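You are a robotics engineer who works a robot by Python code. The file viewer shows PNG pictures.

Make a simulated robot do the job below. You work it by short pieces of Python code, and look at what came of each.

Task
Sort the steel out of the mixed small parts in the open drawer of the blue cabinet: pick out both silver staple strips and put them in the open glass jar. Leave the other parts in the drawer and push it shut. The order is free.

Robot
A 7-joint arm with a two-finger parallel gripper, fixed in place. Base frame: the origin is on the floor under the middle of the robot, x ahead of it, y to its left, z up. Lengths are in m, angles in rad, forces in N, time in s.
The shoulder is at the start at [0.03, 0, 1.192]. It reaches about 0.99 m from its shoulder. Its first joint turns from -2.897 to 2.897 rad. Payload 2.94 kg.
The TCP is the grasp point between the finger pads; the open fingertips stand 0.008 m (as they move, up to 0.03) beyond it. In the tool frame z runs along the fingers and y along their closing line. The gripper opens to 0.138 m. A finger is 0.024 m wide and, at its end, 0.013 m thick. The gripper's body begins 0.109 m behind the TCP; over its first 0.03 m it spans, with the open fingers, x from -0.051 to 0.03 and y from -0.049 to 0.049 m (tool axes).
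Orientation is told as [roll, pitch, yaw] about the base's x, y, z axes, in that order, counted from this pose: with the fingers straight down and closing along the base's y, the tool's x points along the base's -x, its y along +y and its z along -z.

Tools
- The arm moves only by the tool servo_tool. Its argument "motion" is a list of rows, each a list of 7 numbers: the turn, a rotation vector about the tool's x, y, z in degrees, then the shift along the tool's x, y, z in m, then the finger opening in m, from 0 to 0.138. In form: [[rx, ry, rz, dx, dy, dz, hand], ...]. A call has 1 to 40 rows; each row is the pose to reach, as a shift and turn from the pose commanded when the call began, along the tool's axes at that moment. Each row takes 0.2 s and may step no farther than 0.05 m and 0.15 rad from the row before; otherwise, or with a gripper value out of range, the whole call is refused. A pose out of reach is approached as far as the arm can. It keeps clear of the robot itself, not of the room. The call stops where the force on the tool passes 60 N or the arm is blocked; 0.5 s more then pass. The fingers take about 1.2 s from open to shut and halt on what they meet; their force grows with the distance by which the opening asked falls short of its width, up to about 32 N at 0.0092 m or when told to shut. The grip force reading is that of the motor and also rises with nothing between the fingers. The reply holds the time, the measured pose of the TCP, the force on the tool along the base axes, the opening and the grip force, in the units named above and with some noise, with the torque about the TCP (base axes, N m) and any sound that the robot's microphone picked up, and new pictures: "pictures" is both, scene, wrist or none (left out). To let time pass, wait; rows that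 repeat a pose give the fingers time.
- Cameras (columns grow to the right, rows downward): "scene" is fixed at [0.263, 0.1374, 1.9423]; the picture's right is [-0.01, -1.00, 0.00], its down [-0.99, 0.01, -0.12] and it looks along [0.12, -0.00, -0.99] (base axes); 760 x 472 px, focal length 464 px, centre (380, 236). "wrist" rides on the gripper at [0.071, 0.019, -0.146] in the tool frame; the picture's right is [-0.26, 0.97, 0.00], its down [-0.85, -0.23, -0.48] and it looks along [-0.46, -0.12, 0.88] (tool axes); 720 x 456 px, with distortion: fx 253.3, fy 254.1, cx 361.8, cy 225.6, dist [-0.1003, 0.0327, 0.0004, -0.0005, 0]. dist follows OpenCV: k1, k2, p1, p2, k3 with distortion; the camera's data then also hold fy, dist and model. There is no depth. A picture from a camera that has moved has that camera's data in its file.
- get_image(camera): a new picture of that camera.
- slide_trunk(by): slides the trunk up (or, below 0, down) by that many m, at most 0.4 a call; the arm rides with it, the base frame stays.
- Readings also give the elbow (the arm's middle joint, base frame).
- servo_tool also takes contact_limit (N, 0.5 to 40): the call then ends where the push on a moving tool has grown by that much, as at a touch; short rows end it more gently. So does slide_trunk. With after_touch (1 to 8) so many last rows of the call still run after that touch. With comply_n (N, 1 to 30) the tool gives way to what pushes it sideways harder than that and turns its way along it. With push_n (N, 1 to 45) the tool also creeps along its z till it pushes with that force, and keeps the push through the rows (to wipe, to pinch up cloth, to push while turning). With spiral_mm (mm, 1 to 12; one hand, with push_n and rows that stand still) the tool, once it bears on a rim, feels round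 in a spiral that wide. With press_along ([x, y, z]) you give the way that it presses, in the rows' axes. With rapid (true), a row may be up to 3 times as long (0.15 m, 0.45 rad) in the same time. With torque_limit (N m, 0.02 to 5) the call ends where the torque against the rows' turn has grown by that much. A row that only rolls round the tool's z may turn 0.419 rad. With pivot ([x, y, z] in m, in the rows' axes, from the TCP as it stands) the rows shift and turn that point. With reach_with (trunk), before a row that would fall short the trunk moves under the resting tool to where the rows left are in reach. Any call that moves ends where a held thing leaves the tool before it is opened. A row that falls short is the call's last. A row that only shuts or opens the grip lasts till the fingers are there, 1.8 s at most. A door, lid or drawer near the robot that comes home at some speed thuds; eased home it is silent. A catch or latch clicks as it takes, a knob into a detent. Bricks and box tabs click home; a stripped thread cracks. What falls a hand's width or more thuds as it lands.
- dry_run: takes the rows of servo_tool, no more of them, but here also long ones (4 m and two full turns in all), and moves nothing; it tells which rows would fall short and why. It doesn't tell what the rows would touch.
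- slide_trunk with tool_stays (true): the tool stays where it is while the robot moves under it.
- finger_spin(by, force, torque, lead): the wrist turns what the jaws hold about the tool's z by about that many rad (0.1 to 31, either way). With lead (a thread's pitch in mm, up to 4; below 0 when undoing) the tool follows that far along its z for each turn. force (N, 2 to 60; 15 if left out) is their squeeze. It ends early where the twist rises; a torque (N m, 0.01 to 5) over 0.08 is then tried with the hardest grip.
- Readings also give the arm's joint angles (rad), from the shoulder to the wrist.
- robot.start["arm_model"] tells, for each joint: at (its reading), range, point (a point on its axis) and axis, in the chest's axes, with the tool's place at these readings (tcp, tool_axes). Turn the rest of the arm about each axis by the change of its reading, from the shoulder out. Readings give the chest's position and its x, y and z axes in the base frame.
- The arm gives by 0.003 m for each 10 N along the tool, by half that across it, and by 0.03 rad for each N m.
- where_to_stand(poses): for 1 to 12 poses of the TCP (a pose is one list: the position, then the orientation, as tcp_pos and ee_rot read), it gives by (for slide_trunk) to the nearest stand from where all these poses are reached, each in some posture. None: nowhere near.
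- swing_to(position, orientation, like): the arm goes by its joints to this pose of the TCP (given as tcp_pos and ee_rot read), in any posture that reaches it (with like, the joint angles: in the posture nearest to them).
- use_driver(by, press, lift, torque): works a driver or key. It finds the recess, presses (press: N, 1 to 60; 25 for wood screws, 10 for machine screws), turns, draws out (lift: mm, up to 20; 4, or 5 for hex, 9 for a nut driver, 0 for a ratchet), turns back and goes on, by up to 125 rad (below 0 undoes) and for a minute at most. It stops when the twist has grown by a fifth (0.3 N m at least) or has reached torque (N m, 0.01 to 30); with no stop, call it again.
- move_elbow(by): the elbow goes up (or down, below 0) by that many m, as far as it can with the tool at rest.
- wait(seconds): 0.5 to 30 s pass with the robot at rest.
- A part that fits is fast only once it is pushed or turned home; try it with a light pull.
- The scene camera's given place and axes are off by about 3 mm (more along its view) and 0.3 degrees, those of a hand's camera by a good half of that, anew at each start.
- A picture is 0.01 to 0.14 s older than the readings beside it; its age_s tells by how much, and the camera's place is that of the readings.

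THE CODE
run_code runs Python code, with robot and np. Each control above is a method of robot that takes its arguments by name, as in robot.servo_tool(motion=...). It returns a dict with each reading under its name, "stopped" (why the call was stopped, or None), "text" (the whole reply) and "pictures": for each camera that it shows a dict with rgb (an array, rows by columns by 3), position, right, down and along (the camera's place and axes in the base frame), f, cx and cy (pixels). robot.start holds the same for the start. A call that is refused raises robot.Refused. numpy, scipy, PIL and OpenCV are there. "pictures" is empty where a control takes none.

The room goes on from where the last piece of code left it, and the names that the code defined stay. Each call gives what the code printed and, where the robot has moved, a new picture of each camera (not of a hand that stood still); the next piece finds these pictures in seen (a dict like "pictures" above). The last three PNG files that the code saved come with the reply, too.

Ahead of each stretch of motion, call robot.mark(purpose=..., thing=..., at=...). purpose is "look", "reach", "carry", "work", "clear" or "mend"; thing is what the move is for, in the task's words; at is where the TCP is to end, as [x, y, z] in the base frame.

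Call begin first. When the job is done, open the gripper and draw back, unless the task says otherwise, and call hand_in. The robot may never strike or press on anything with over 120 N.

Request:
begin()

```text
The code runs in /workdir/runs/start0.
time: 0.0
tcp_pos: [0.2344, 0.3643, 1.3231]
ee_rot: [0.0, 0.0, -0.002]
force: [0.4, 0.9, -0.3]
wrist_torque: [0.0, 0.01, 0.02]
finger_gap: 0.1381
gripper_force: 0.0
joint angles: [-1.026, 0.096, 0.037, 1.435, -0.003, 1.611, 1.061]
elbow: [0.0644, 0.059, 1.5483]
trunk travel left (down, up): [-0.412, 0.042]
chest position: [0.0004, 0.0013, 1.1922]
chest axes: [[1.0, 0.0, 0.0], [0.0, 1.0, 0.0], [0.0, 0.0, 1.0]]
at 0 s; pictures: scene, wrist
```

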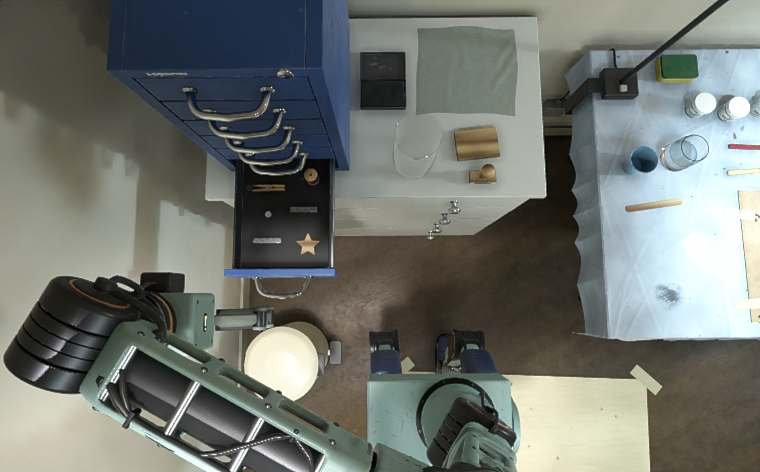

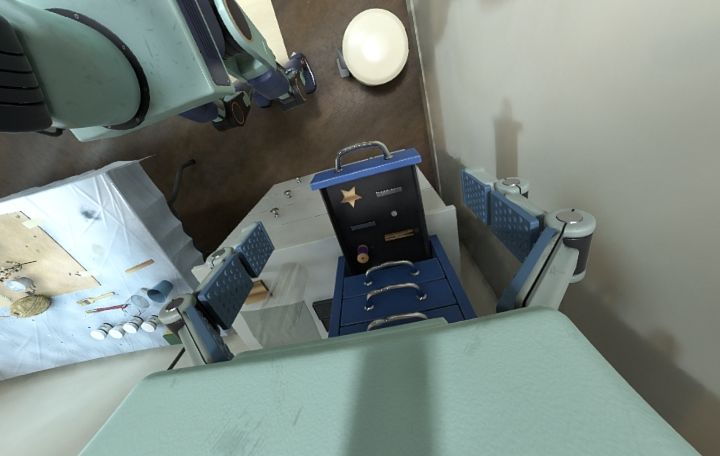

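```python
from PIL import Image
import cv2
S=robot.start
print(S.keys())
for k,v in S['pictures'].items():
    print(k,{a:b for a,b in v.items() if a!='rgb'})
print(S['arm_model'])
def crop(p,box,s,name):
    im=Image.fromarray(p['rgb']).crop(box); im=im.resize((int(im.width*s),int(im.height*s)),Image.BICUBIC); im.save(name)
crop(S['pictures']['scene'],(210,130,360,310),6,'a.png')
crop(S['pictures']['wrist'],(290,125,470,335),5,'b.png')
crop(S['pictures']['scene'],(340,90,520,220),6,'c.png')
```

```text
dict_keys(['stopped', 'text', 'time', 'tcp_pos', 'ee_rot', 'force', 'wrist_torque', 'finger_gap', 'gripper_force', 'joint angles', 'elbow', 'trunk travel left (down, up)', 'chest position', 'chest axes', 'pictures', 'arm_model'])
scene {'position': array([0.263 , 0.1374, 1.9423]), 'right': array([-0.0075, -1.    ,  0.    ]), 'down': array([-0.9923,  0.0074, -0.1237]), 'along': array([ 1.237e-01, -9.000e-04, -9.923e-01]), 'f': 464.3, 'cx': 380.0, 'cy': 236.0, 'age_s': 0.074}
wrist {'position': array([0.1644, 0.3832, 1.4685]), 'right': array([ 0.262 ,  0.9651, -0.    ]), 'down': array([ 0.8483, -0.2303,  0.4768]), 'along': array([ 0.4602, -0.125 , -0.879 ]), 'f': 253.3, 'cx': 361.8, 'cy': 225.6, 'fy': 254.1, 'dist': array([-0.1003,  0.0327,  0.0004, -0.0005,  0.    ]), 'model': 'radial', 'age_s': 0.044}
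{'at': [-1.0266, 0.09617, 0.03595, 1.43536, -0.00349, 1.61076, 1.06168], 'range': [[-2.86234, 2.86234], [-1.46608, 2.05949], [-2.56563, 2.56563], [0.03491, 2.56563], [-2.86234, 2.86234], [-2.00713, 2.00713], [-3.00197, 3.00197]], 'point': [[0.03, 0.0, -0.14], [0.03, 0.0, 0.0], [0.0354, 0.0089, 0.1075], [0.0645, 0.0593, 0.3551], [0.1184, 0.1558, 0.3936], [0.2342, 0.3636, 0.403], [0.2342, 0.3635, 0.333]], 'axis': [[0.0, 0.0, -1.0], [-0.8555, 0.5178, 0.0], [0.0497, 0.0822, 0.9954], [-0.8735, 0.4868, 0.0035], [0.4866, 0.8728, 0.0394], [-0.8734, 0.4869, 0.0], [-0.0003, -0.0005, -1.0]], 'slides': [False, False, False, False, False, False, False], 'tcp': [0.2341, 0.3634, 0.131], 'tool_axes': [[-1.0, -0.0005, 0.0003], [-0.0005, 1.0, -0.0005], [-0.0003, -0.0005, -1.0]]}
at 0 s; pictures: a.png, b.png, c.png
```

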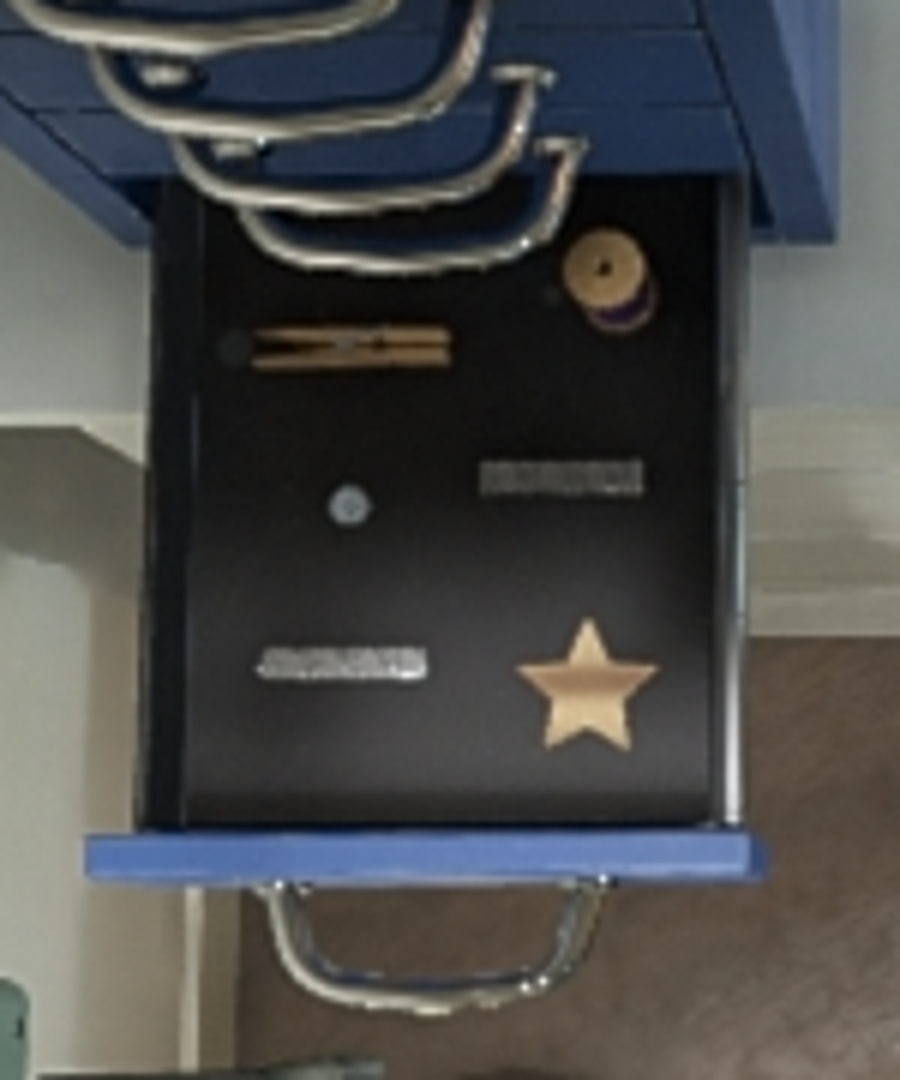

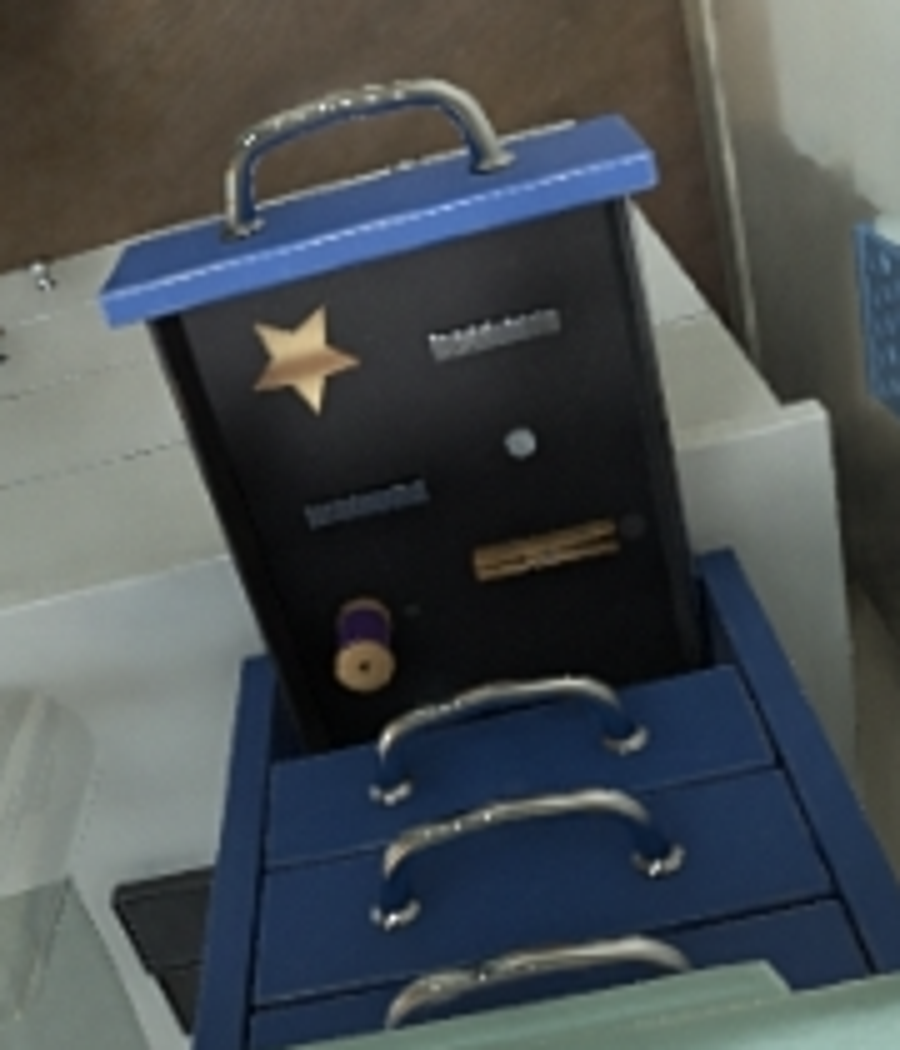

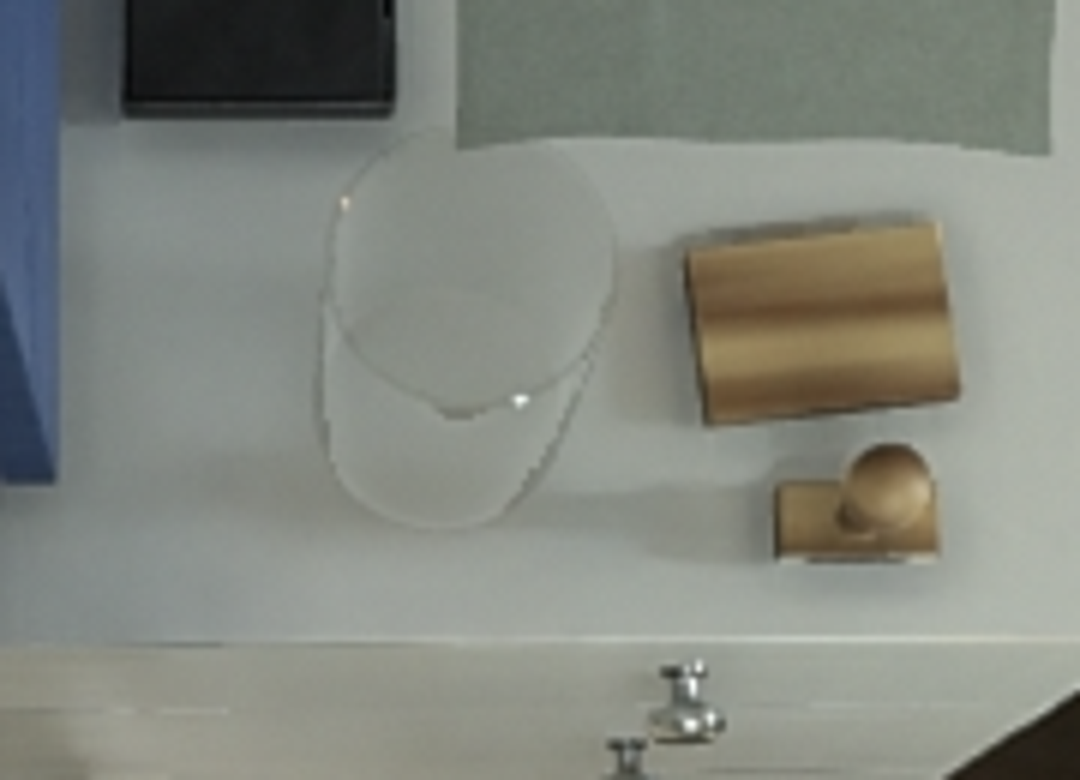

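```python
def ray(p,u,v):
    if 'dist' in p:
        K=np.array([[p['f'],0,p['cx']],[0,p['fy'],p['cy']],[0,0,1]])
        x,y=cv2.undistortPointsIter(np.array([[[u,v]]],float),K,np.array(p['dist']),None,None,(3,100,1e-9))[0,0]
    else:
        x,y=(u-p['cx'])/p['f'],(v-p['cy'])/p['f']
    d=p['right']*x+p['down']*y+p['along']
    return np.array(p['position']),d/np.linalg.norm(d)
def proj(p,P):
    q=np.array(P)-p['position']; x,y,z=q@p['right'],q@p['down'],q@p['along']
    x/=z;y/=z
    if 'dist' in p:
        k1,k2,p1,p2,k3=p['dist'];r=x*x+y*y;g=1+k1*r+k2*r*r+k3*r**3
        return np.array([p['cx']+p['f']*(x*g+2*p1*x*y+p2*(r+2*x*x)),p['cy']+p['fy']*(y*g+p1*(r+2*y*y)+2*p2*x*y)])
    return np.array([p['cx']+p['f']*x,p['cy']+p['f']*y])
def tri(*rs):
    A=np.zeros((3,3));b=np.zeros(3)
    for o,d in rs:
        M=np.eye(3)-np.outer(d,d);A+=M;b+=M@o
    P=np.linalg.solve(A,b)
    return P,[float(np.linalg.norm(np.cross(P-o,d))) for o,d in rs]
def onz(p,u,v,z):
    o,d=ray(p,u,v);return o+d*(z-o[2])/d[2]
np.set_printoptions(precision=4,suppress=True)
sc=S['pictures']['scene'];wr=S['pictures']['wrist']
A_=lambda X,Y:(210+X/6,130+Y/6)
B_=lambda X,Y:(290+X/5,125+Y/5)
pairs={'star':((588,690),(304,358)),'button':((349,505),(521,443)),'strip1':((343,663),(495,334)),'strip2':((561,477),(367,505)),'spooltop':((604,268),(365,666)),'peg':((350,346),(546,551)),
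'front top L outer':((86,878),(652,152)),'front top R outer':((752,876),(102,296)),'front top L inner':((86,836),(658,186)),'front top R inner':((752,832),(110,326)),
'handle mid':((430,1000),(345,103)),'h2 mid':((400,264),(490,694)),'h2 footR':((562,147),(390,791)),'h3footR':((523,74),(395,914)),'h3footL':((236,150),(658,860)),'cab base R':((836,243),(243,660)),'cab base L':((130,246),(730,549)),'tablecorner':((-27,413),(820,400))}
for k,(a,b) in pairs.items():
    print(k,*tri(ray(sc,*A_(*a)),ray(wr,*B_(*b))))
crop(sc,(90,0,370,200),4,'a.png')
crop(wr,(200,230,380,380),6,'b.png')
```

```text
star [0.3735 0.2983 0.9107] [0.0013298684759639615, 0.0013298684759638281]
button [0.4433 0.3883 0.9128] [0.0010159613381707654, 0.001015961338170747]
strip1 [0.3833 0.3882 0.9169] [0.000978381973442641, 0.0009783819734424993]
strip2 [0.4522 0.3079 0.9209] [0.0013590296851397267, 0.0013590296851396459]
spooltop [0.5232 0.2878 0.9529] [0.0011476702830190756, 0.0011476702830191803]
peg [0.5028 0.3881 0.9186] [0.0011779168271601741, 0.0011779168271601477]
front top L outer [0.3027 0.4631 0.9716] [0.0017429428175393456, 0.0017429428175391286]
front top R outer [0.3031 0.2323 0.9645] [0.0024930921586429505, 0.0024930921586429223]
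front top L inner [0.3171 0.4636 0.971 ] [0.0014158929298270526, 0.0014158929298270977]
front top R inner [0.3174 0.2316 0.9651] [0.0012798168793764749, 0.0012798168793763884]
handle mid [0.26   0.3499 0.9352] [0.0016661575203109089, 0.0016661575203108143]
h2 mid [0.509  0.3485 1.0151] [0.0015810007735600807, 0.0015810007735601135]
h2 footR [0.5482 0.2927 1.0193] [0.0012244318385600196, 0.001224431838560087]
h3footR [0.549  0.2929 1.0941] [0.0013471012435792608, 0.0013471012435792827]
h3footL [0.5248 0.3904 1.1096] [0.013543582245436414, 0.013543582245436267]
cab base R [0.5521 0.2083 0.8794] [0.001427380858890451, 0.0014273808588904924]
cab base L [0.553  0.4857 0.8782] [0.0017156555911216431, 0.0017156555911215887]
tablecorner [0.491  0.5515 0.8536] [0.0007022500281568069, 0.000702250028157005]
at 0 s; pictures: a.png, b.png
```

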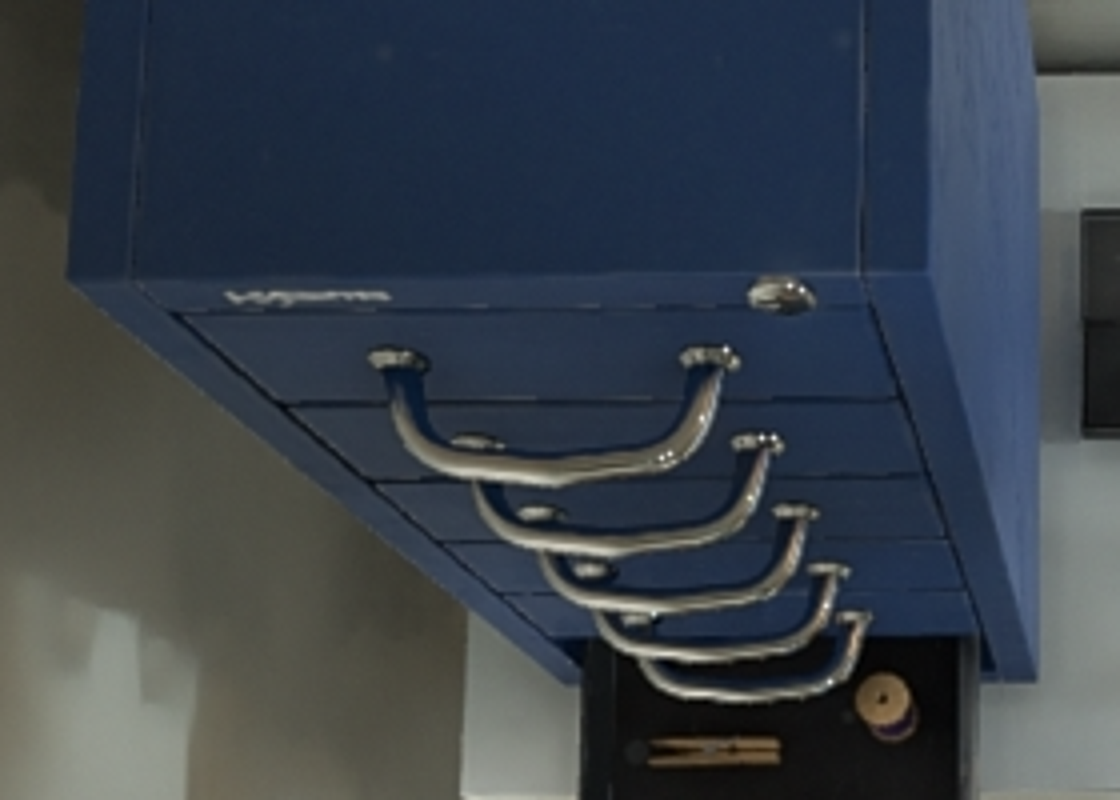

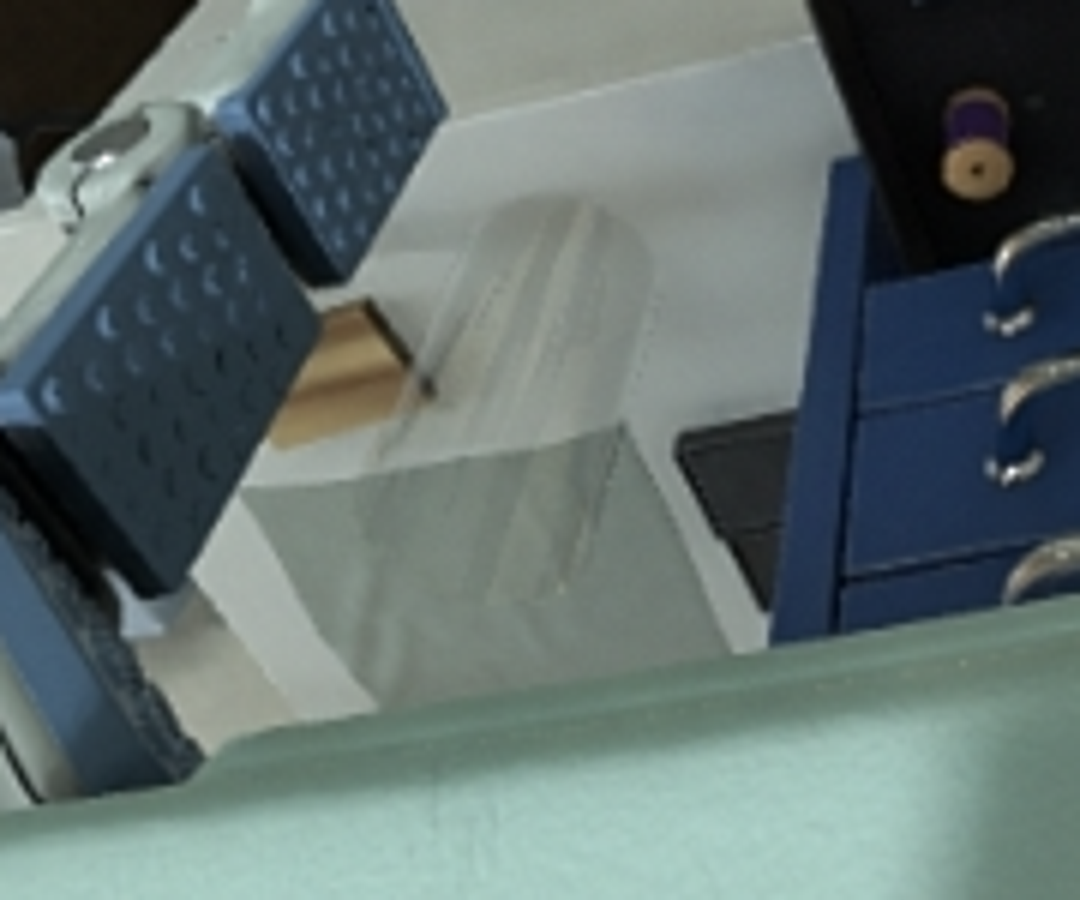

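```python
from scipy.spatial.transform import Rotation as Rot, Slerp
def onx(p,u,v,x):
    o,d=ray(p,u,v);return o+d*(x-o[0])/d[0]
print('cab top',onx(sc,322.5,68,0.552),onx(sc,107,69,0.552))
C_=lambda X,Y:(340+X/6,90+Y/6)
D_=lambda X,Y:(200+X/6,230+Y/6)
print('cloth corner',tri(ray(sc,*C_(457,152)),ray(wr,*D_(624,422))))
print('cloth corner2',tri(ray(sc,*C_(1050,155)),ray(wr,*D_(240,488))))
print('pad corner',tri(ray(sc,*C_(395,105)),ray(wr,*D_(675,455))))
for zt in (0.86,0.87,0.88):
    b=onz(sc,*C_(443,408),zt); t=onx(sc,*C_(473,268),b[0]); print(b,t, np.linalg.norm(onz(sc,*C_(615,268),t[2])-t), np.linalg.norm(onz(sc,*C_(321,408),zt)-b))
for n,pts in {'s1':[(260,648),(427,648),(427,679),(260,679)],'s2':[(480,461),(643,460),(643,494),(480,495)]}.items():
    print(n,[onz(sc,*A_(*q),0.916) for q in pts])
R0=np.diag([-1.,1,-1])
def RR(r,p,y): return Rot.from_euler('xyz',[r,p,y]).as_matrix()@R0
def rpy(R): return Rot.from_matrix(R@R0).as_euler('xyz')
cmd={'p':np.array(S['tcp_pos']),'R':RR(*S['ee_rot']),'g':0.138}
def row(p,R,g):
    return list(np.degrees(Rot.from_matrix(cmd['R'].T@R).as_rotvec()))+list(cmd['R'].T@(np.array(p)-cmd['p']))+[float(g)]
Rg=RR(0,0,np.pi/2)
def tilt(deg,R=Rg): return Rot.from_euler('y',-np.radians(deg)).as_matrix()@R
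print(tilt(10))
print(robot.dry_run(motion=[row([0.383,0.388,1.06],Rg,0.04),row([0.383,0.388,0.94],Rg,0.04),row([0.383,0.388,1.08],Rg,0.04),row([0.42,0.1,1.1],Rg,0.04),row([0.585,0.055,1.1],Rg,0.04),row([0.585,0.055,0.95],Rg,0.04),row([0.585,0.055,1.1],Rg,0.04),row([0.42,0.1,1.1],Rg,0.04),row([0.447,0.308,0.94],tilt(10),0.04)])['text'])
crop(sc,(0,250,300,420),4,'a.png')
```

```text
cab top [0.552  0.2093 1.3761] [0.552  0.4856 1.3775]
cloth corner (array([0.6862, 0.0487, 0.878 ]), [0.0011055748417226822, 0.0011055748417226827])
cloth corner2 (array([ 0.6853, -0.1886,  0.8734]), [0.0013936837050066704, 0.001393683705006966])
pad corner (array([0.6996, 0.0748, 0.8947]), [0.0020490087303733553, 0.0020490087303734416])
[0.5859 0.0538 0.86  ] [0.5859 0.0555 1.0246] 0.04846253706648334 0.04878861089833727
[0.5829 0.0546 0.87  ] [0.5829 0.0562 1.033 ] 0.048014763463355925 0.048337824509181414
[0.5799 0.0554 0.88  ] [0.5799 0.057  1.0415] 0.04756698986022848 0.04788703812002557
s1 [array([0.3886, 0.4185, 0.916 ]), array([0.3881, 0.3565, 0.916 ]), array([0.3765, 0.3563, 0.916 ]), array([0.377 , 0.4182, 0.916 ])]
s2 [array([0.4584, 0.338 , 0.916 ]), array([0.4584, 0.2771, 0.916 ]), array([0.4455, 0.2769, 0.916 ]), array([0.4455, 0.3378, 0.916 ])]
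[[-0.     -0.9848  0.1736]
 [-1.      0.      0.    ]
 [-0.     -0.1736 -0.9848]]
every row is in reach
at 0 s; pictures: scene, wrist, a.png
```

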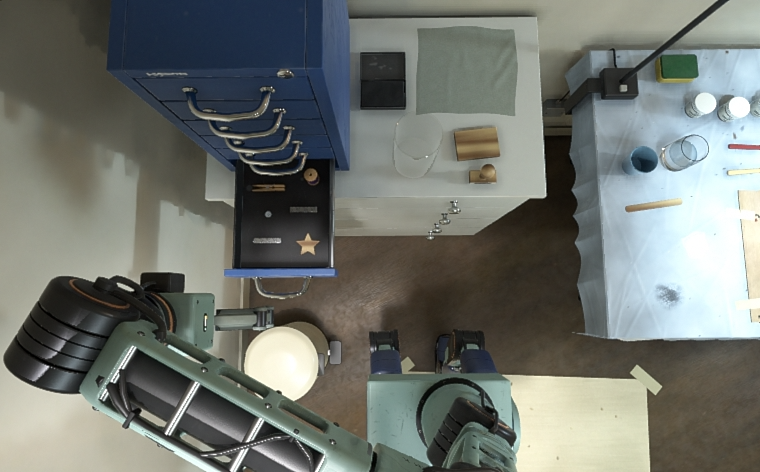

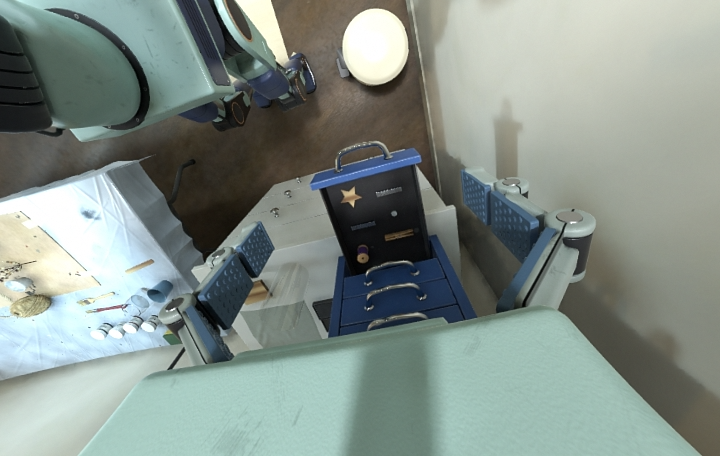

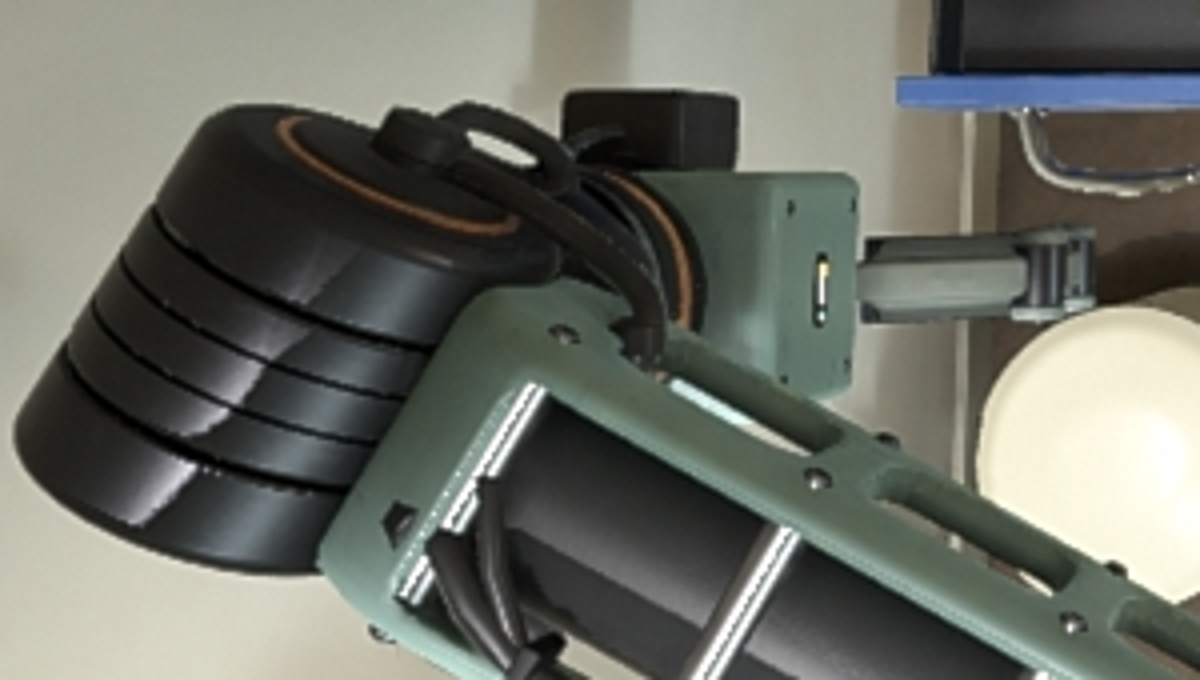

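```python
def plan(pts,R=None,g=None,v=0.04,w=0.12,n=None,rnd=0.05,rspan=(0,1),gspan=(0,1)):
    P=[cmd['p']]+[np.array(q,float) for q in pts]
    R=cmd['R'] if R is None else R; g=cmd['g'] if g is None else g
    D=[P[0]]
    for i in range(1,len(P)-1):
        a,b,c=P[i-1:i+2]; la,lc=np.linalg.norm(a-b),np.linalg.norm(c-b)
        ra=min(rnd,la*(0.5 if i>1 else 0.9)); rc=min(rnd,lc*(0.5 if i<len(P)-2 else 0.9))
        s=b+(a-b)*ra/la; e=b+(c-b)*rc/lc
        for t in np.linspace(0,1,20): D.append((1-t)**2*s+2*t*(1-t)*b+t*t*e)
    D.append(P[-1]); D=np.array(D)
    L=np.r_[0,np.cumsum(np.linalg.norm(np.diff(D,axis=0),axis=1)+1e-12)]
    rv=Rot.from_matrix(cmd['R'].T@R).as_rotvec(); ang=np.linalg.norm(rv)
    if n is None: n=int(np.ceil(max(L[-1]/v,ang/w/(rspan[1]-rspan[0]))*1.25))+1
    tt=(np.arange(n)+0.5)/n; sp=np.minimum(1,np.minimum(tt,1-tt)/0.2); s=np.cumsum(sp)/sp.sum()
    out=[]
    for u in s:
        p=np.array([np.interp(u*L[-1],L,D[:,k]) for k in range(3)])
        ur=np.clip((u-rspan[0])/(rspan[1]-rspan[0]),0,1); ug=np.clip((u-gspan[0])/(gspan[1]-gspan[0]),0,1)
        out.append((p,cmd['R']@Rot.from_rotvec(rv*ur).as_matrix(),cmd['g']+(g-cmd['g'])*ug))
    return out
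def run(poses,**kw):
    global last
    r=robot.servo_tool(motion=[row(*q) for q in poses],**kw); last=r
    p,R,g=poses[-1]
    if r['stopped'] or np.linalg.norm(np.array(r['tcp_pos'])-p)>0.004:
        cmd.update(p=np.array(r['tcp_pos']),R=RR(*r['ee_rot']),g=g)
    else: cmd.update(p=np.array(p),R=R,g=g)
    print(r['text']); print('aim',p,rpy(R)); return r
robot.mark(purpose='reach',thing='near silver staple strip',at=[0.383,0.388,0.945])
r=run(plan([[0.383,0.388,1.09],[0.383,0.388,1.01]],Rg,0.04,rspan=(0,0.85),gspan=(0,0.7)))
```

```text
time: 4.5
tcp_pos: [0.3831, 0.3873, 1.0088]
ee_rot: [0.004, 0.004, 1.573]
force: [-0.2, -0.1, 0.6]
wrist_torque: [-0.01, -0.03, 0.02]
finger_gap: 0.0404
gripper_force: 0.2
joint angles: [-0.71, 0.597, 0.166, 1.648, -0.117, 0.911, -0.653]
elbow: [0.1993, 0.1569, 1.4721]
joints allow a turn about the tool's z of: [4.538, -2.967]
trunk travel left (down, up): [-0.412, 0.042]
chest position: [0.0004, 0.0013, 1.1922]
chest axes: [[1.0, 0.0, 0.0], [0.0, 1.0, 0.0], [0.0, 0.0, 1.0]]
aim [0.383 0.388 1.01 ] [0.     0.     1.5708]
at 4 s; pictures: scene, wrist
```

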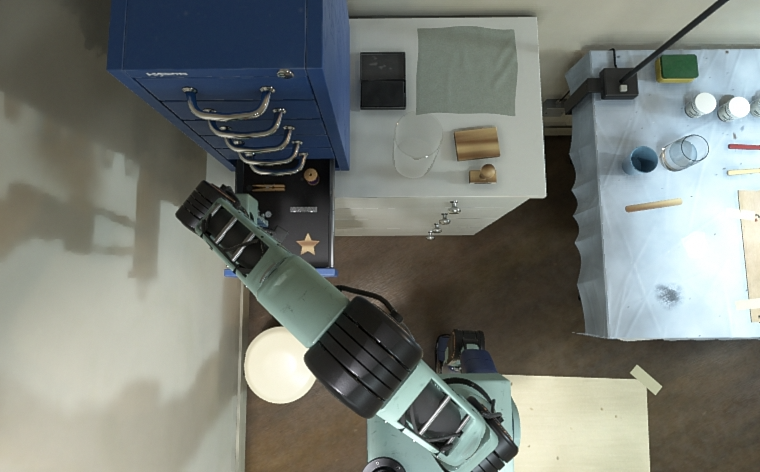

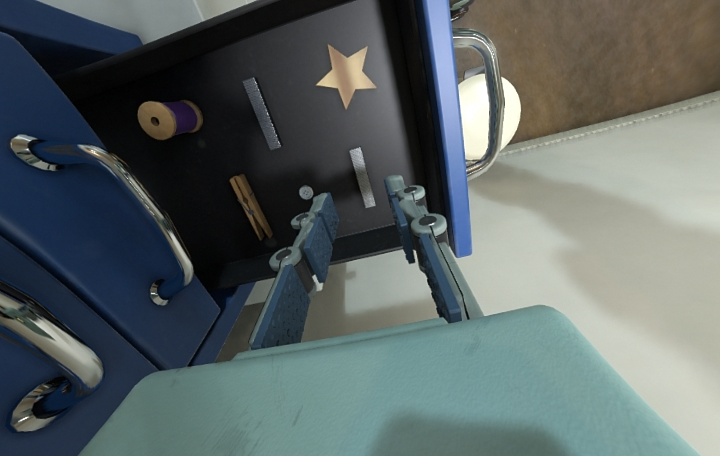

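```python
def avg(cam,n=5):
    ps=[robot.get_image(camera=cam)['pictures'][cam] for _ in range(n)]
    p=dict(ps[-1]); p['rgb']=np.mean([q['rgb'] for q in ps],axis=0).astype(np.uint8)
    for k in ('position','right','down','along'): p[k]=np.mean([q[k] for q in ps],axis=0)
    return p
w1=avg('wrist'); s1=avg('scene')
print({k:v for k,v in w1.items() if k!='rgb'})
crop(w1,(220,30,400,220),6,'a.png')
crop(w1,(260,140,460,300),6,'b.png')
crop(s1,(210,130,360,310),6,'c.png')
```

```text
{'position': array([0.3645, 0.3164, 1.1547]), 'right': array([-0.9654,  0.2606,  0.0026]), 'down': array([0.2307, 0.8501, 0.4734]), 'along': array([ 0.1211,  0.4577, -0.8808]), 'f': 253.3, 'cx': 361.8, 'cy': 225.6, 'fy': 254.1, 'dist': array([-0.1003,  0.0327,  0.0004, -0.0005,  0.    ]), 'model': 'radial', 'age_s': 0.023}
at 4 s; pictures: a.png, b.png, c.png
```

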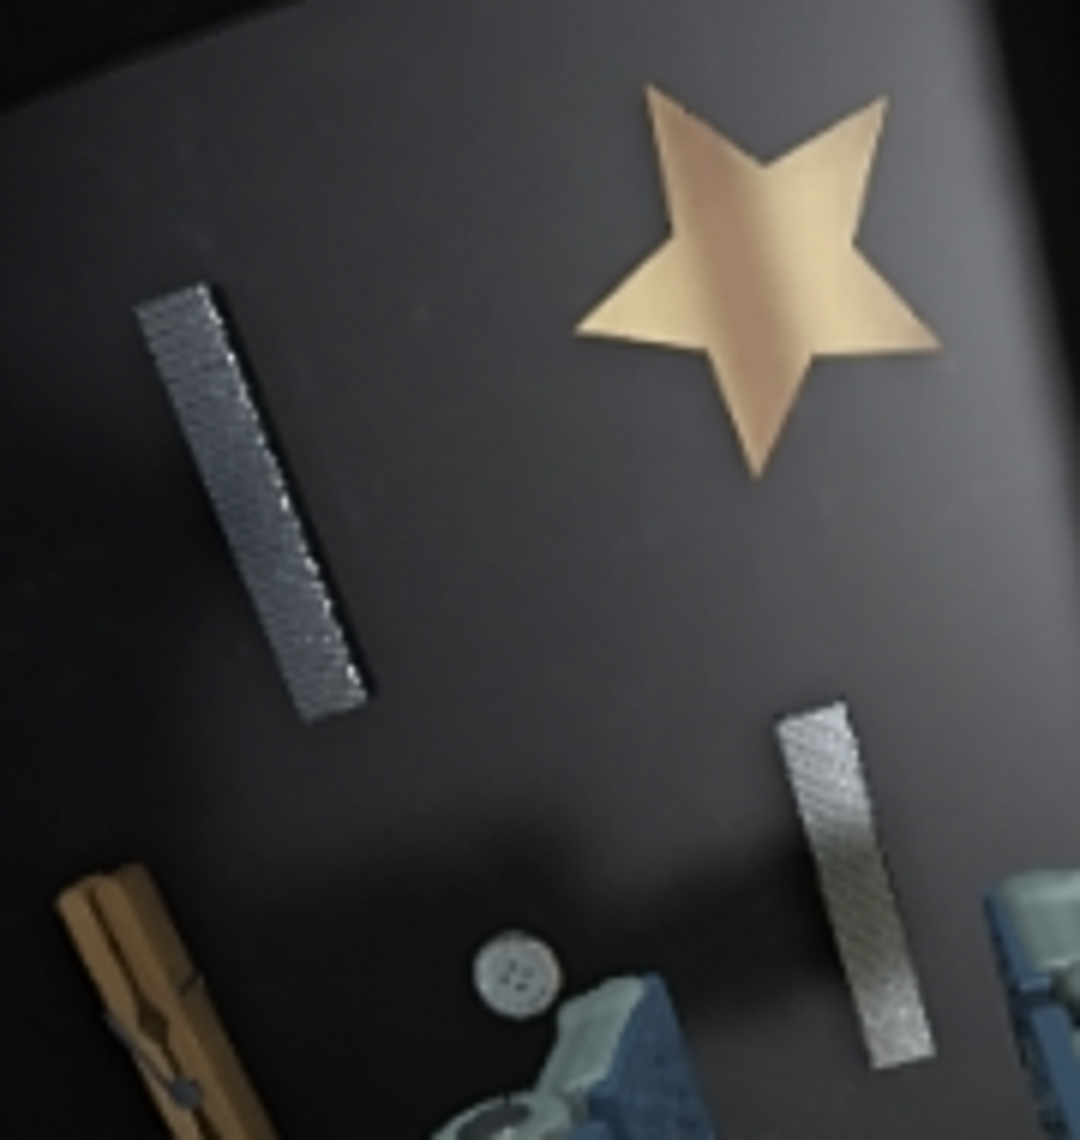

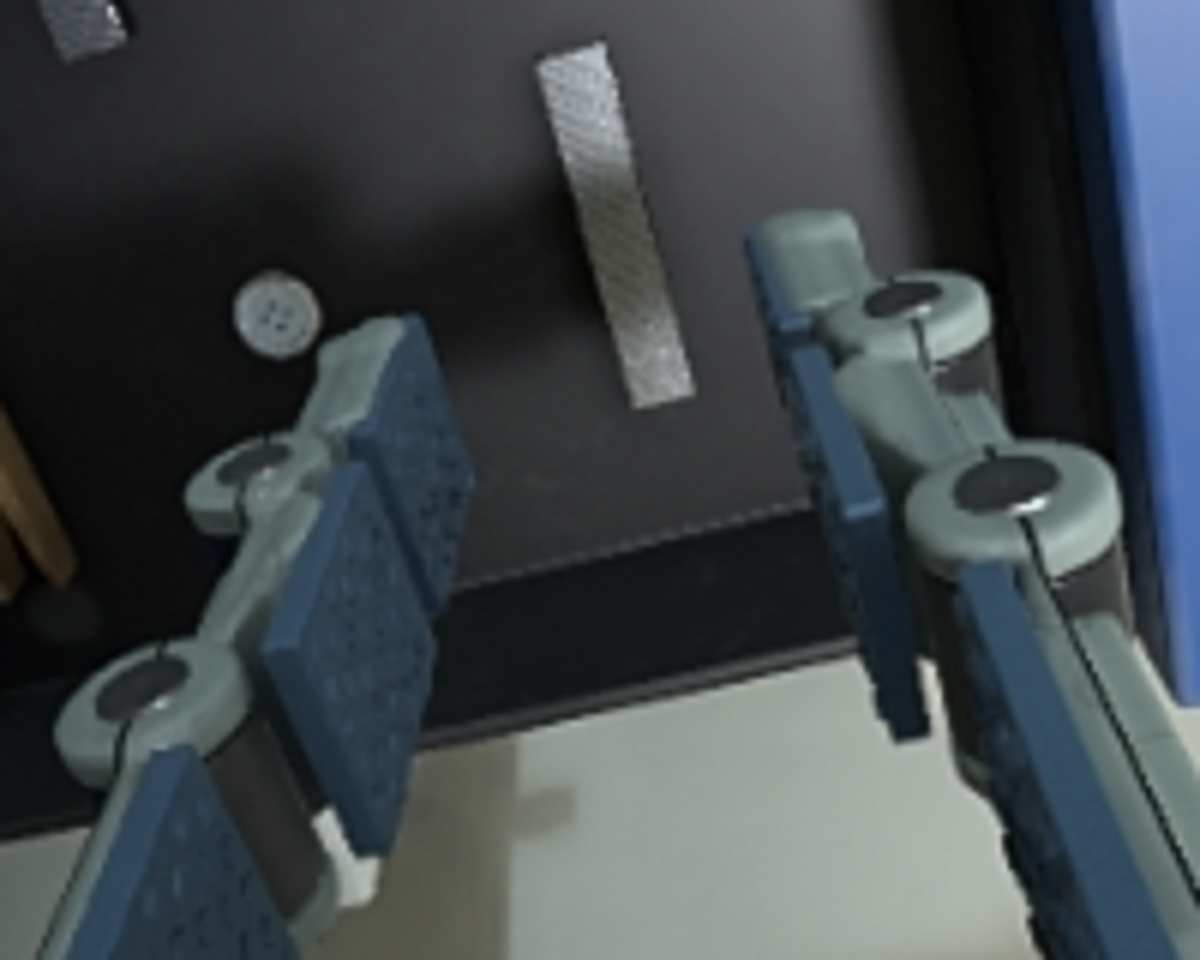

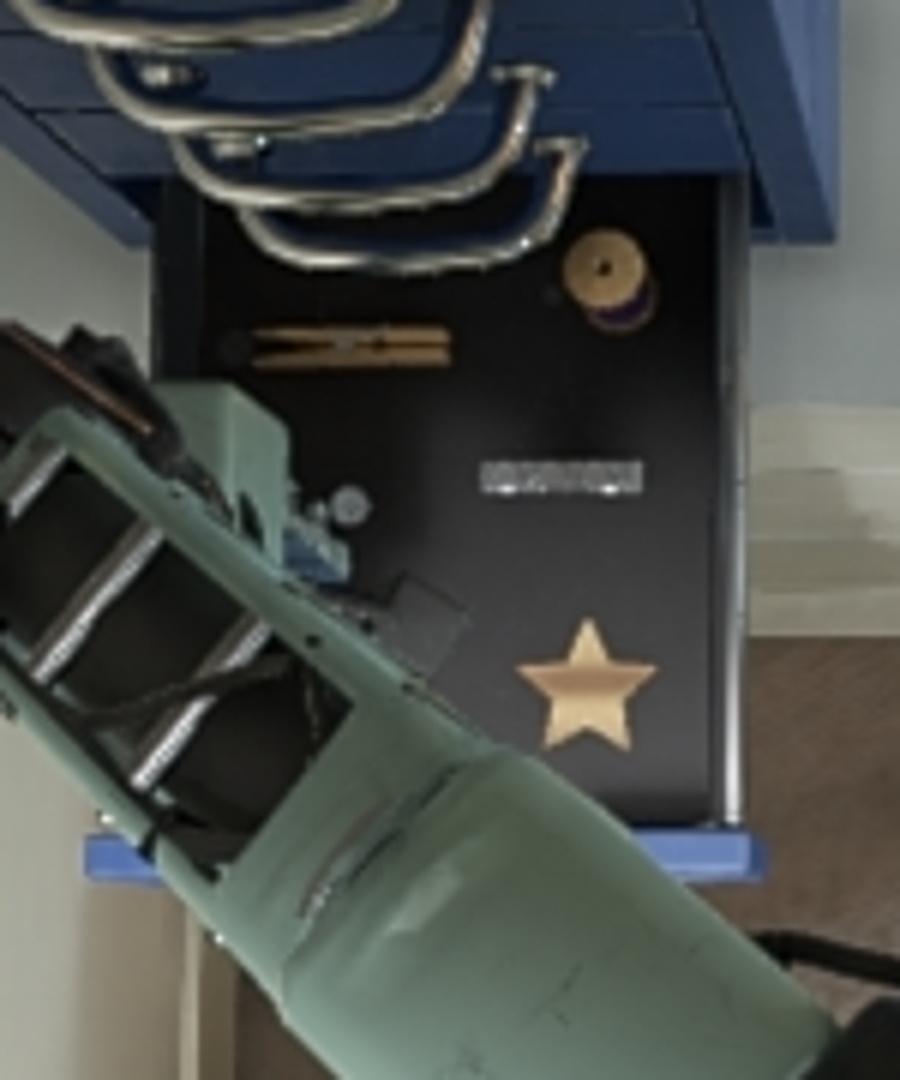

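```python
E_=lambda X,Y:(220+X/6,30+Y/6)
F_=lambda X,Y:(260+X/6,140+Y/6)
for off in (0,-0.5):
  o=np.array([off,off]); print('off',off)
  for k,e in {'star':(762,276),'button':(517,974),'strip1':(858,893),'strip2':(256,507),'spooltop':((156.5-220)*6,(121-30)*6)}.items():
    a,b=pairs[k]
    print(k,*tri(ray(sc,*(A_(*a)+o)),ray(wr,*(B_(*b)+o)),ray(w1,*(E_(*e)+o))), tri(ray(wr,*(B_(*b)+o)),ray(w1,*(E_(*e)+o)))[0])
  for n,pts in {'s1':[(776,719),(846,701),(936,1055),(874,1069)],'s2':[(134,309),(207,282),(369,700),(305,723)]}.items():
    Q=np.array([onz(w1,*(E_(*q)+o),0.917) for q in pts]);print(n,Q,Q.mean(0))
def totool(p,r,u,v,axis,val):
    o,d=ray(p,u,v);R=RR(*r['ee_rot']);o=R.T@(o-np.array(r['tcp_pos']));d=R.T@d
    return o+d*(val-o[axis])/d[axis]
for q,x in [((415,315),0.012),((478,478),-0.012),((745,235),0.012),((1120,500),0.014),((55,730),0.014),((990,300),0.014),((187,495),0.014)]:
    print(q,totool(w1,r,*F_(*q),0,x))
print(totool(w1,r,*F_(415,315),1,-0.0202),totool(w1,r,*F_(478,478),1,-0.0202))
```

```text
off 0
star [0.3732 0.2991 0.9109] [0.0017752951074394149, 0.001303670039917452, 0.0015913745808313958] [0.3723 0.3006 0.9173]
button [0.4422 0.3885 0.9151] [0.0015822969577812874, 0.000785006427019793, 0.0011346814274329335] [0.4411 0.3889 0.9179]
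strip1 [0.3824 0.3883 0.9203] [0.0017060513817358843, 0.0005847987172258843, 0.0011513486242586087] [0.3822 0.3889 0.9217]
strip2 [0.4522 0.3085 0.9201] [0.0016436875870445013, 0.0013332906713592826, 0.0011942581674811107] [0.4477 0.3101 0.931 ]
spooltop [0.5237 0.2885 0.9517] [0.0016657142074909524, 0.000992045570233995, 0.001355987243701721] [0.5235 0.2893 0.9528]
s1 [[0.3876 0.3603 0.917 ]
 [0.3765 0.3605 0.917 ]
 [0.3772 0.4216 0.917 ]
 [0.3881 0.4214 0.917 ]] [0.3823 0.3909 0.917 ]
s2 [[0.4588 0.28   0.917 ]
 [0.4473 0.2799 0.917 ]
 [0.4474 0.3404 0.917 ]
 [0.4585 0.3409 0.917 ]] [0.453  0.3103 0.917 ]
off -0.5
star [0.3733 0.299  0.9102] [0.0005573943930594471, 0.000691048315828128, 0.0011111996702000502] [0.3726 0.2994 0.9125]
button [0.4431 0.3888 0.9125] [0.0007886685846126789, 0.0008080910943141548, 0.0008687191234635977] [0.4413 0.3884 0.9158]
strip1 [0.3829 0.3886 0.9179] [0.0008128567282190833, 0.0009698586751219836, 0.000976656818101095] [0.3822 0.3886 0.9191]
strip2 [0.4525 0.3084 0.9191] [0.0002289232289232362, 0.0005893123713810905, 0.0006947054744525691] [0.4501 0.3088 0.9242]
spooltop [0.5239 0.2884 0.9511] [0.00014304039314489054, 0.0009642276261306867, 0.0010373943315987102] [0.5107 0.2913 0.9689]
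s1 [[0.3879 0.3597 0.917 ]
 [0.3768 0.3599 0.917 ]
 [0.3775 0.4209 0.917 ]
 [0.3884 0.4207 0.917 ]] [0.3827 0.3903 0.917 ]
s2 [[0.459  0.2795 0.917 ]
 [0.4475 0.2795 0.917 ]
 [0.4477 0.3399 0.917 ]
 [0.4588 0.3403 0.917 ]] [0.4533 0.3098 0.917 ]
(415, 315) [ 0.012  -0.0221  0.0313]
(478, 478) [-0.012  -0.0215  0.032 ]
(745, 235) [0.012  0.0198 0.0292]
(1120, 500) [ 0.014   0.0409 -0.052 ]
(55, 730) [ 0.014  -0.0418 -0.0498]
(990, 300) [ 0.014   0.0405 -0.0121]
(187, 495) [ 0.014  -0.0407 -0.0107]
[ 0.0147 -0.0202  0.0234] [-0.0094 -0.0202  0.0264]
at 4 s; pictures: none, as the robot has not moved
```

```python
robot.mark(purpose='reach',thing='near silver staple strip',at=[0.3824,0.389,0.943])
r=run(plan([[0.3824,0.389,0.953]],Rg,0.03,v=0.02))
ps=[(np.array([0.3824,0.389,z]),Rg,0.03) for z in np.arange(0.9515,0.9365,-0.0015)]
ps.append((ps[-1][0]+[0,0,0.0015],Rg,0.03))
r=run(ps,contact_limit=3,after_touch=1)
```

```text
time: 5.9
tcp_pos: [0.3817, 0.3877, 0.9518]
ee_rot: [-0.001, 0.003, 1.572]
force: [0.1, 0.3, -0.2]
wrist_torque: [0.0, 0.0, -0.03]
finger_gap: 0.0303
gripper_force: 0.0
joint angles: [-0.747, 0.688, 0.122, 1.679, -0.117, 0.782, -0.646]
elbow: [0.2123, 0.1746, 1.4496]
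joints allow a turn about the tool's z of: [4.538, -2.967]
trunk travel left (down, up): [-0.412, 0.042]
chest position: [0.0004, 0.0013, 1.1925]
chest axes: [[1.0, 0.0, 0.0], [0.0, 1.0, 0.0], [0.0, 0.0, 1.0]]
aim [0.3824 0.389  0.953 ] [0.     0.     1.5708]
time: 8.2
tcp_pos: [0.3818, 0.3883, 0.9469]
ee_rot: [-0.001, 0.003, 1.572]
force: [-0.2, 0.5, 0.2]
wrist_torque: [-0.02, 0.0, -0.01]
finger_gap: 0.0303
gripper_force: 0.1
joint angles: [-0.747, 0.698, 0.122, 1.681, -0.12, 0.77, -0.644]
elbow: [0.2154, 0.1777, 1.4457]
joints allow a turn about the tool's z of: [4.538, -2.967]
a touch in row 7; it went on from row 12
trunk travel left (down, up): [-0.412, 0.041]
chest position: [0.0004, 0.0013, 1.1924]
chest axes: [[1.0, 0.0, 0.0], [0.0, 1.0, 0.0], [0.0, 0.0, 1.0]]
aim [0.3824 0.389  0.938 ] [0.     0.     1.5708]
at 8 s; pictures: scene, wrist
```

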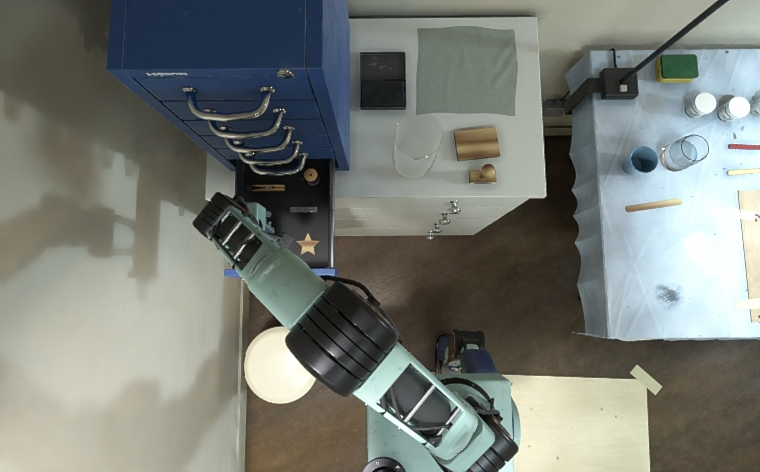

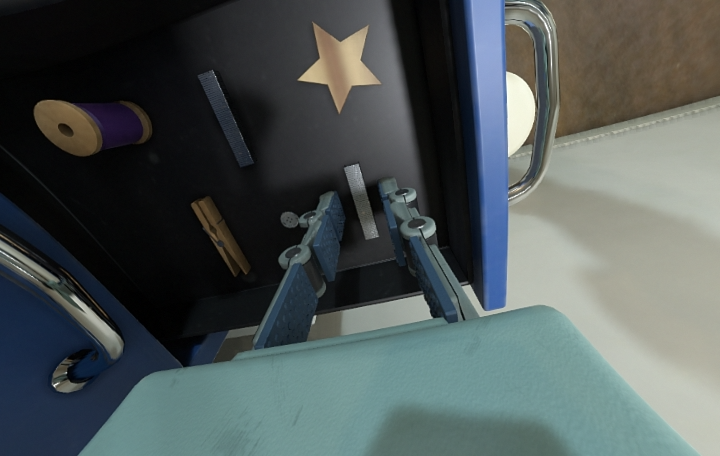

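```python
w2=avg('wrist',3)
robot.mark(purpose='reach',thing='near silver staple strip',at=list(cmd['p']))
r=run([(cmd['p'],cmd['R'],0.007)]*2,pictures='wrist')
crop(r['pictures']['wrist'],(270,140,450,290),6,'a.png')
```

```text
time: 9.2
tcp_pos: [0.3818, 0.3883, 0.9469]
ee_rot: [-0.001, 0.003, 1.572]
force: [0.4, 0.7, -0.1]
mean force: [0.01, 0.18, -0.13]
wrist_torque: [0.01, 0.03, 0.02]
finger_gap: 0.011
gripper_force: 11.0
joint angles: [-0.747, 0.698, 0.122, 1.681, -0.12, 0.77, -0.644]
elbow: [0.2154, 0.1777, 1.4457]
joints allow a turn about the tool's z of: [4.538, -2.967]
trunk travel left (down, up): [-0.412, 0.041]
chest position: [0.0004, 0.0013, 1.1924]
chest axes: [[1.0, 0.0, 0.0], [0.0, 1.0, 0.0], [0.0, 0.0, 1.0]]
aim [0.3818 0.3883 0.9469] [-0.001  0.003  1.572]
at 9 s; pictures: scene, wrist, a.png
```

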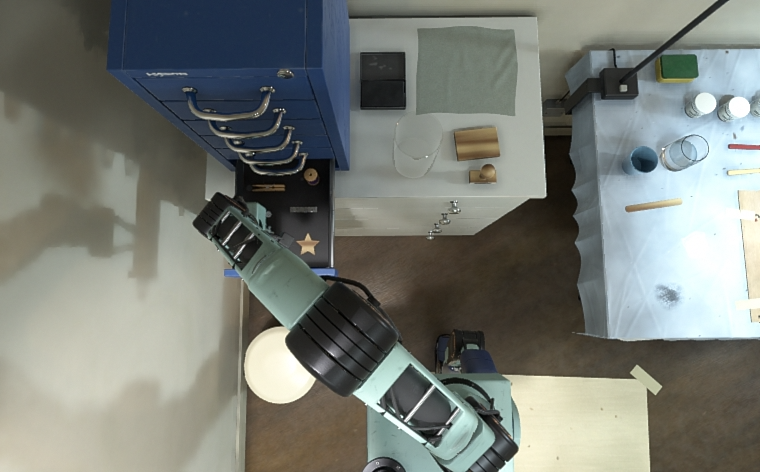

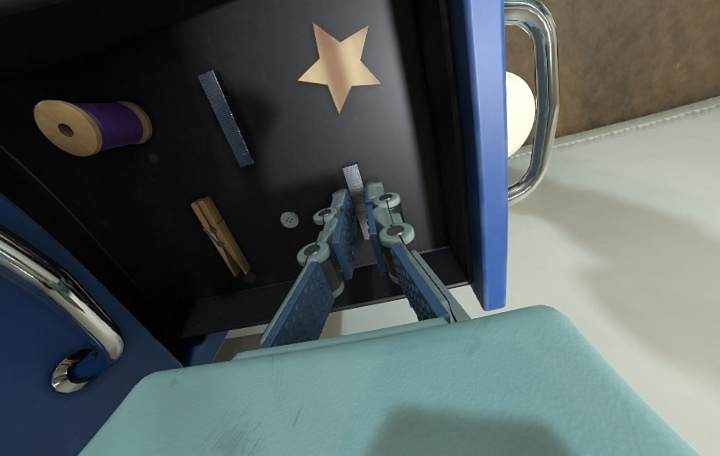

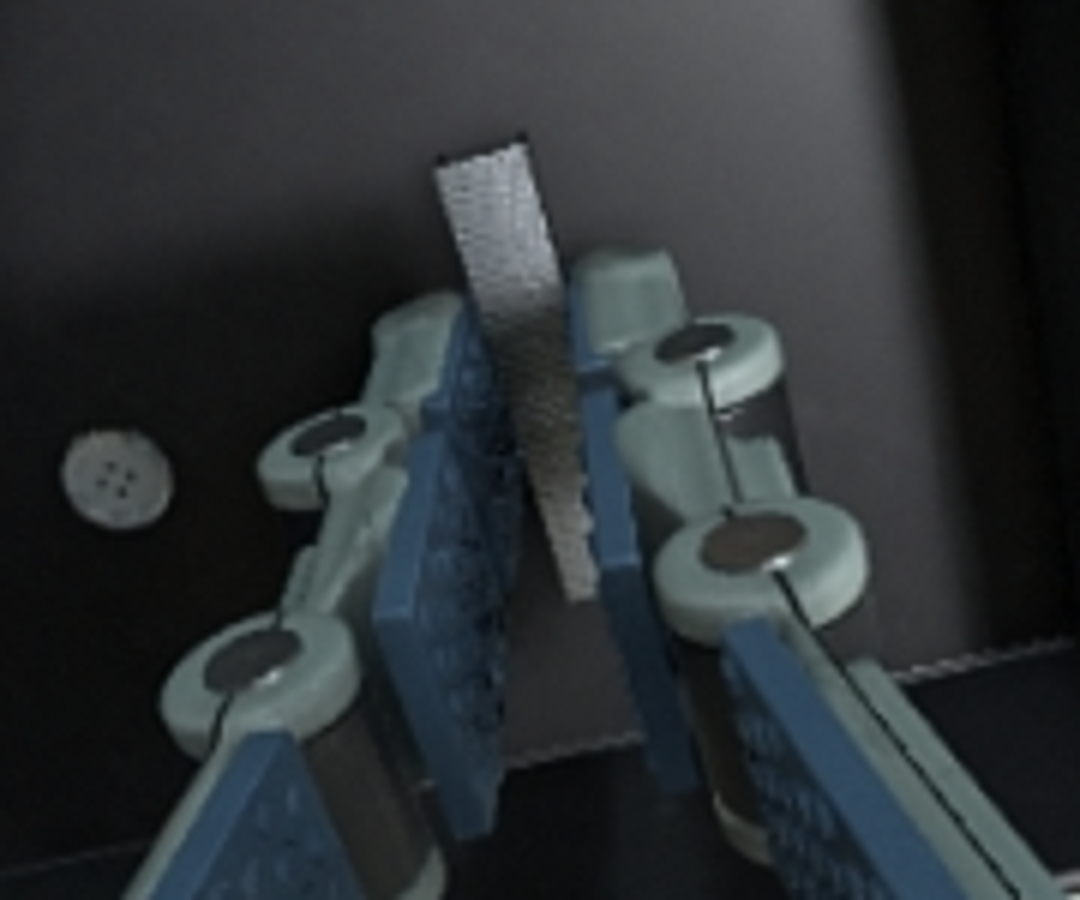

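```python
robot.mark(purpose='carry',thing='near silver staple strip to the open glass jar',at=[0.581,0.056,1.105])
r=run(plan([[0.3818,0.3883,1.07],[0.43,0.075,1.115],[0.581,0.056,1.105]],Rg,v=0.035,rnd=0.08))
w3=avg('wrist');s3=avg('scene',3)
crop(w3,(240,70,480,310),4.5,'a.png')
```

```text
time: 13.8
tcp_pos: [0.582, 0.0555, 1.1032]
ee_rot: [0.003, 0.0, 1.572]
force: [-0.3, -0.4, 0.2]
wrist_torque: [0.02, 0.0, -0.01]
finger_gap: 0.011
gripper_force: 11.2
joint angles: [-0.127, 0.559, -0.038, 1.412, 0.023, 1.175, -1.487]
elbow: [0.2488, 0.0277, 1.4807]
joints allow a turn about the tool's z of: [5.061, -2.094]
trunk travel left (down, up): [-0.412, 0.041]
chest position: [-0.0001, -0.0, 1.1922]
chest axes: [[1.0, 0.0, -0.0001], [0.0, 1.0, 0.0], [0.0001, 0.0, 1.0]]
aim [0.581 0.056 1.105] [0.     0.     1.5708]
at 14 s; pictures: scene, wrist, a.png
```

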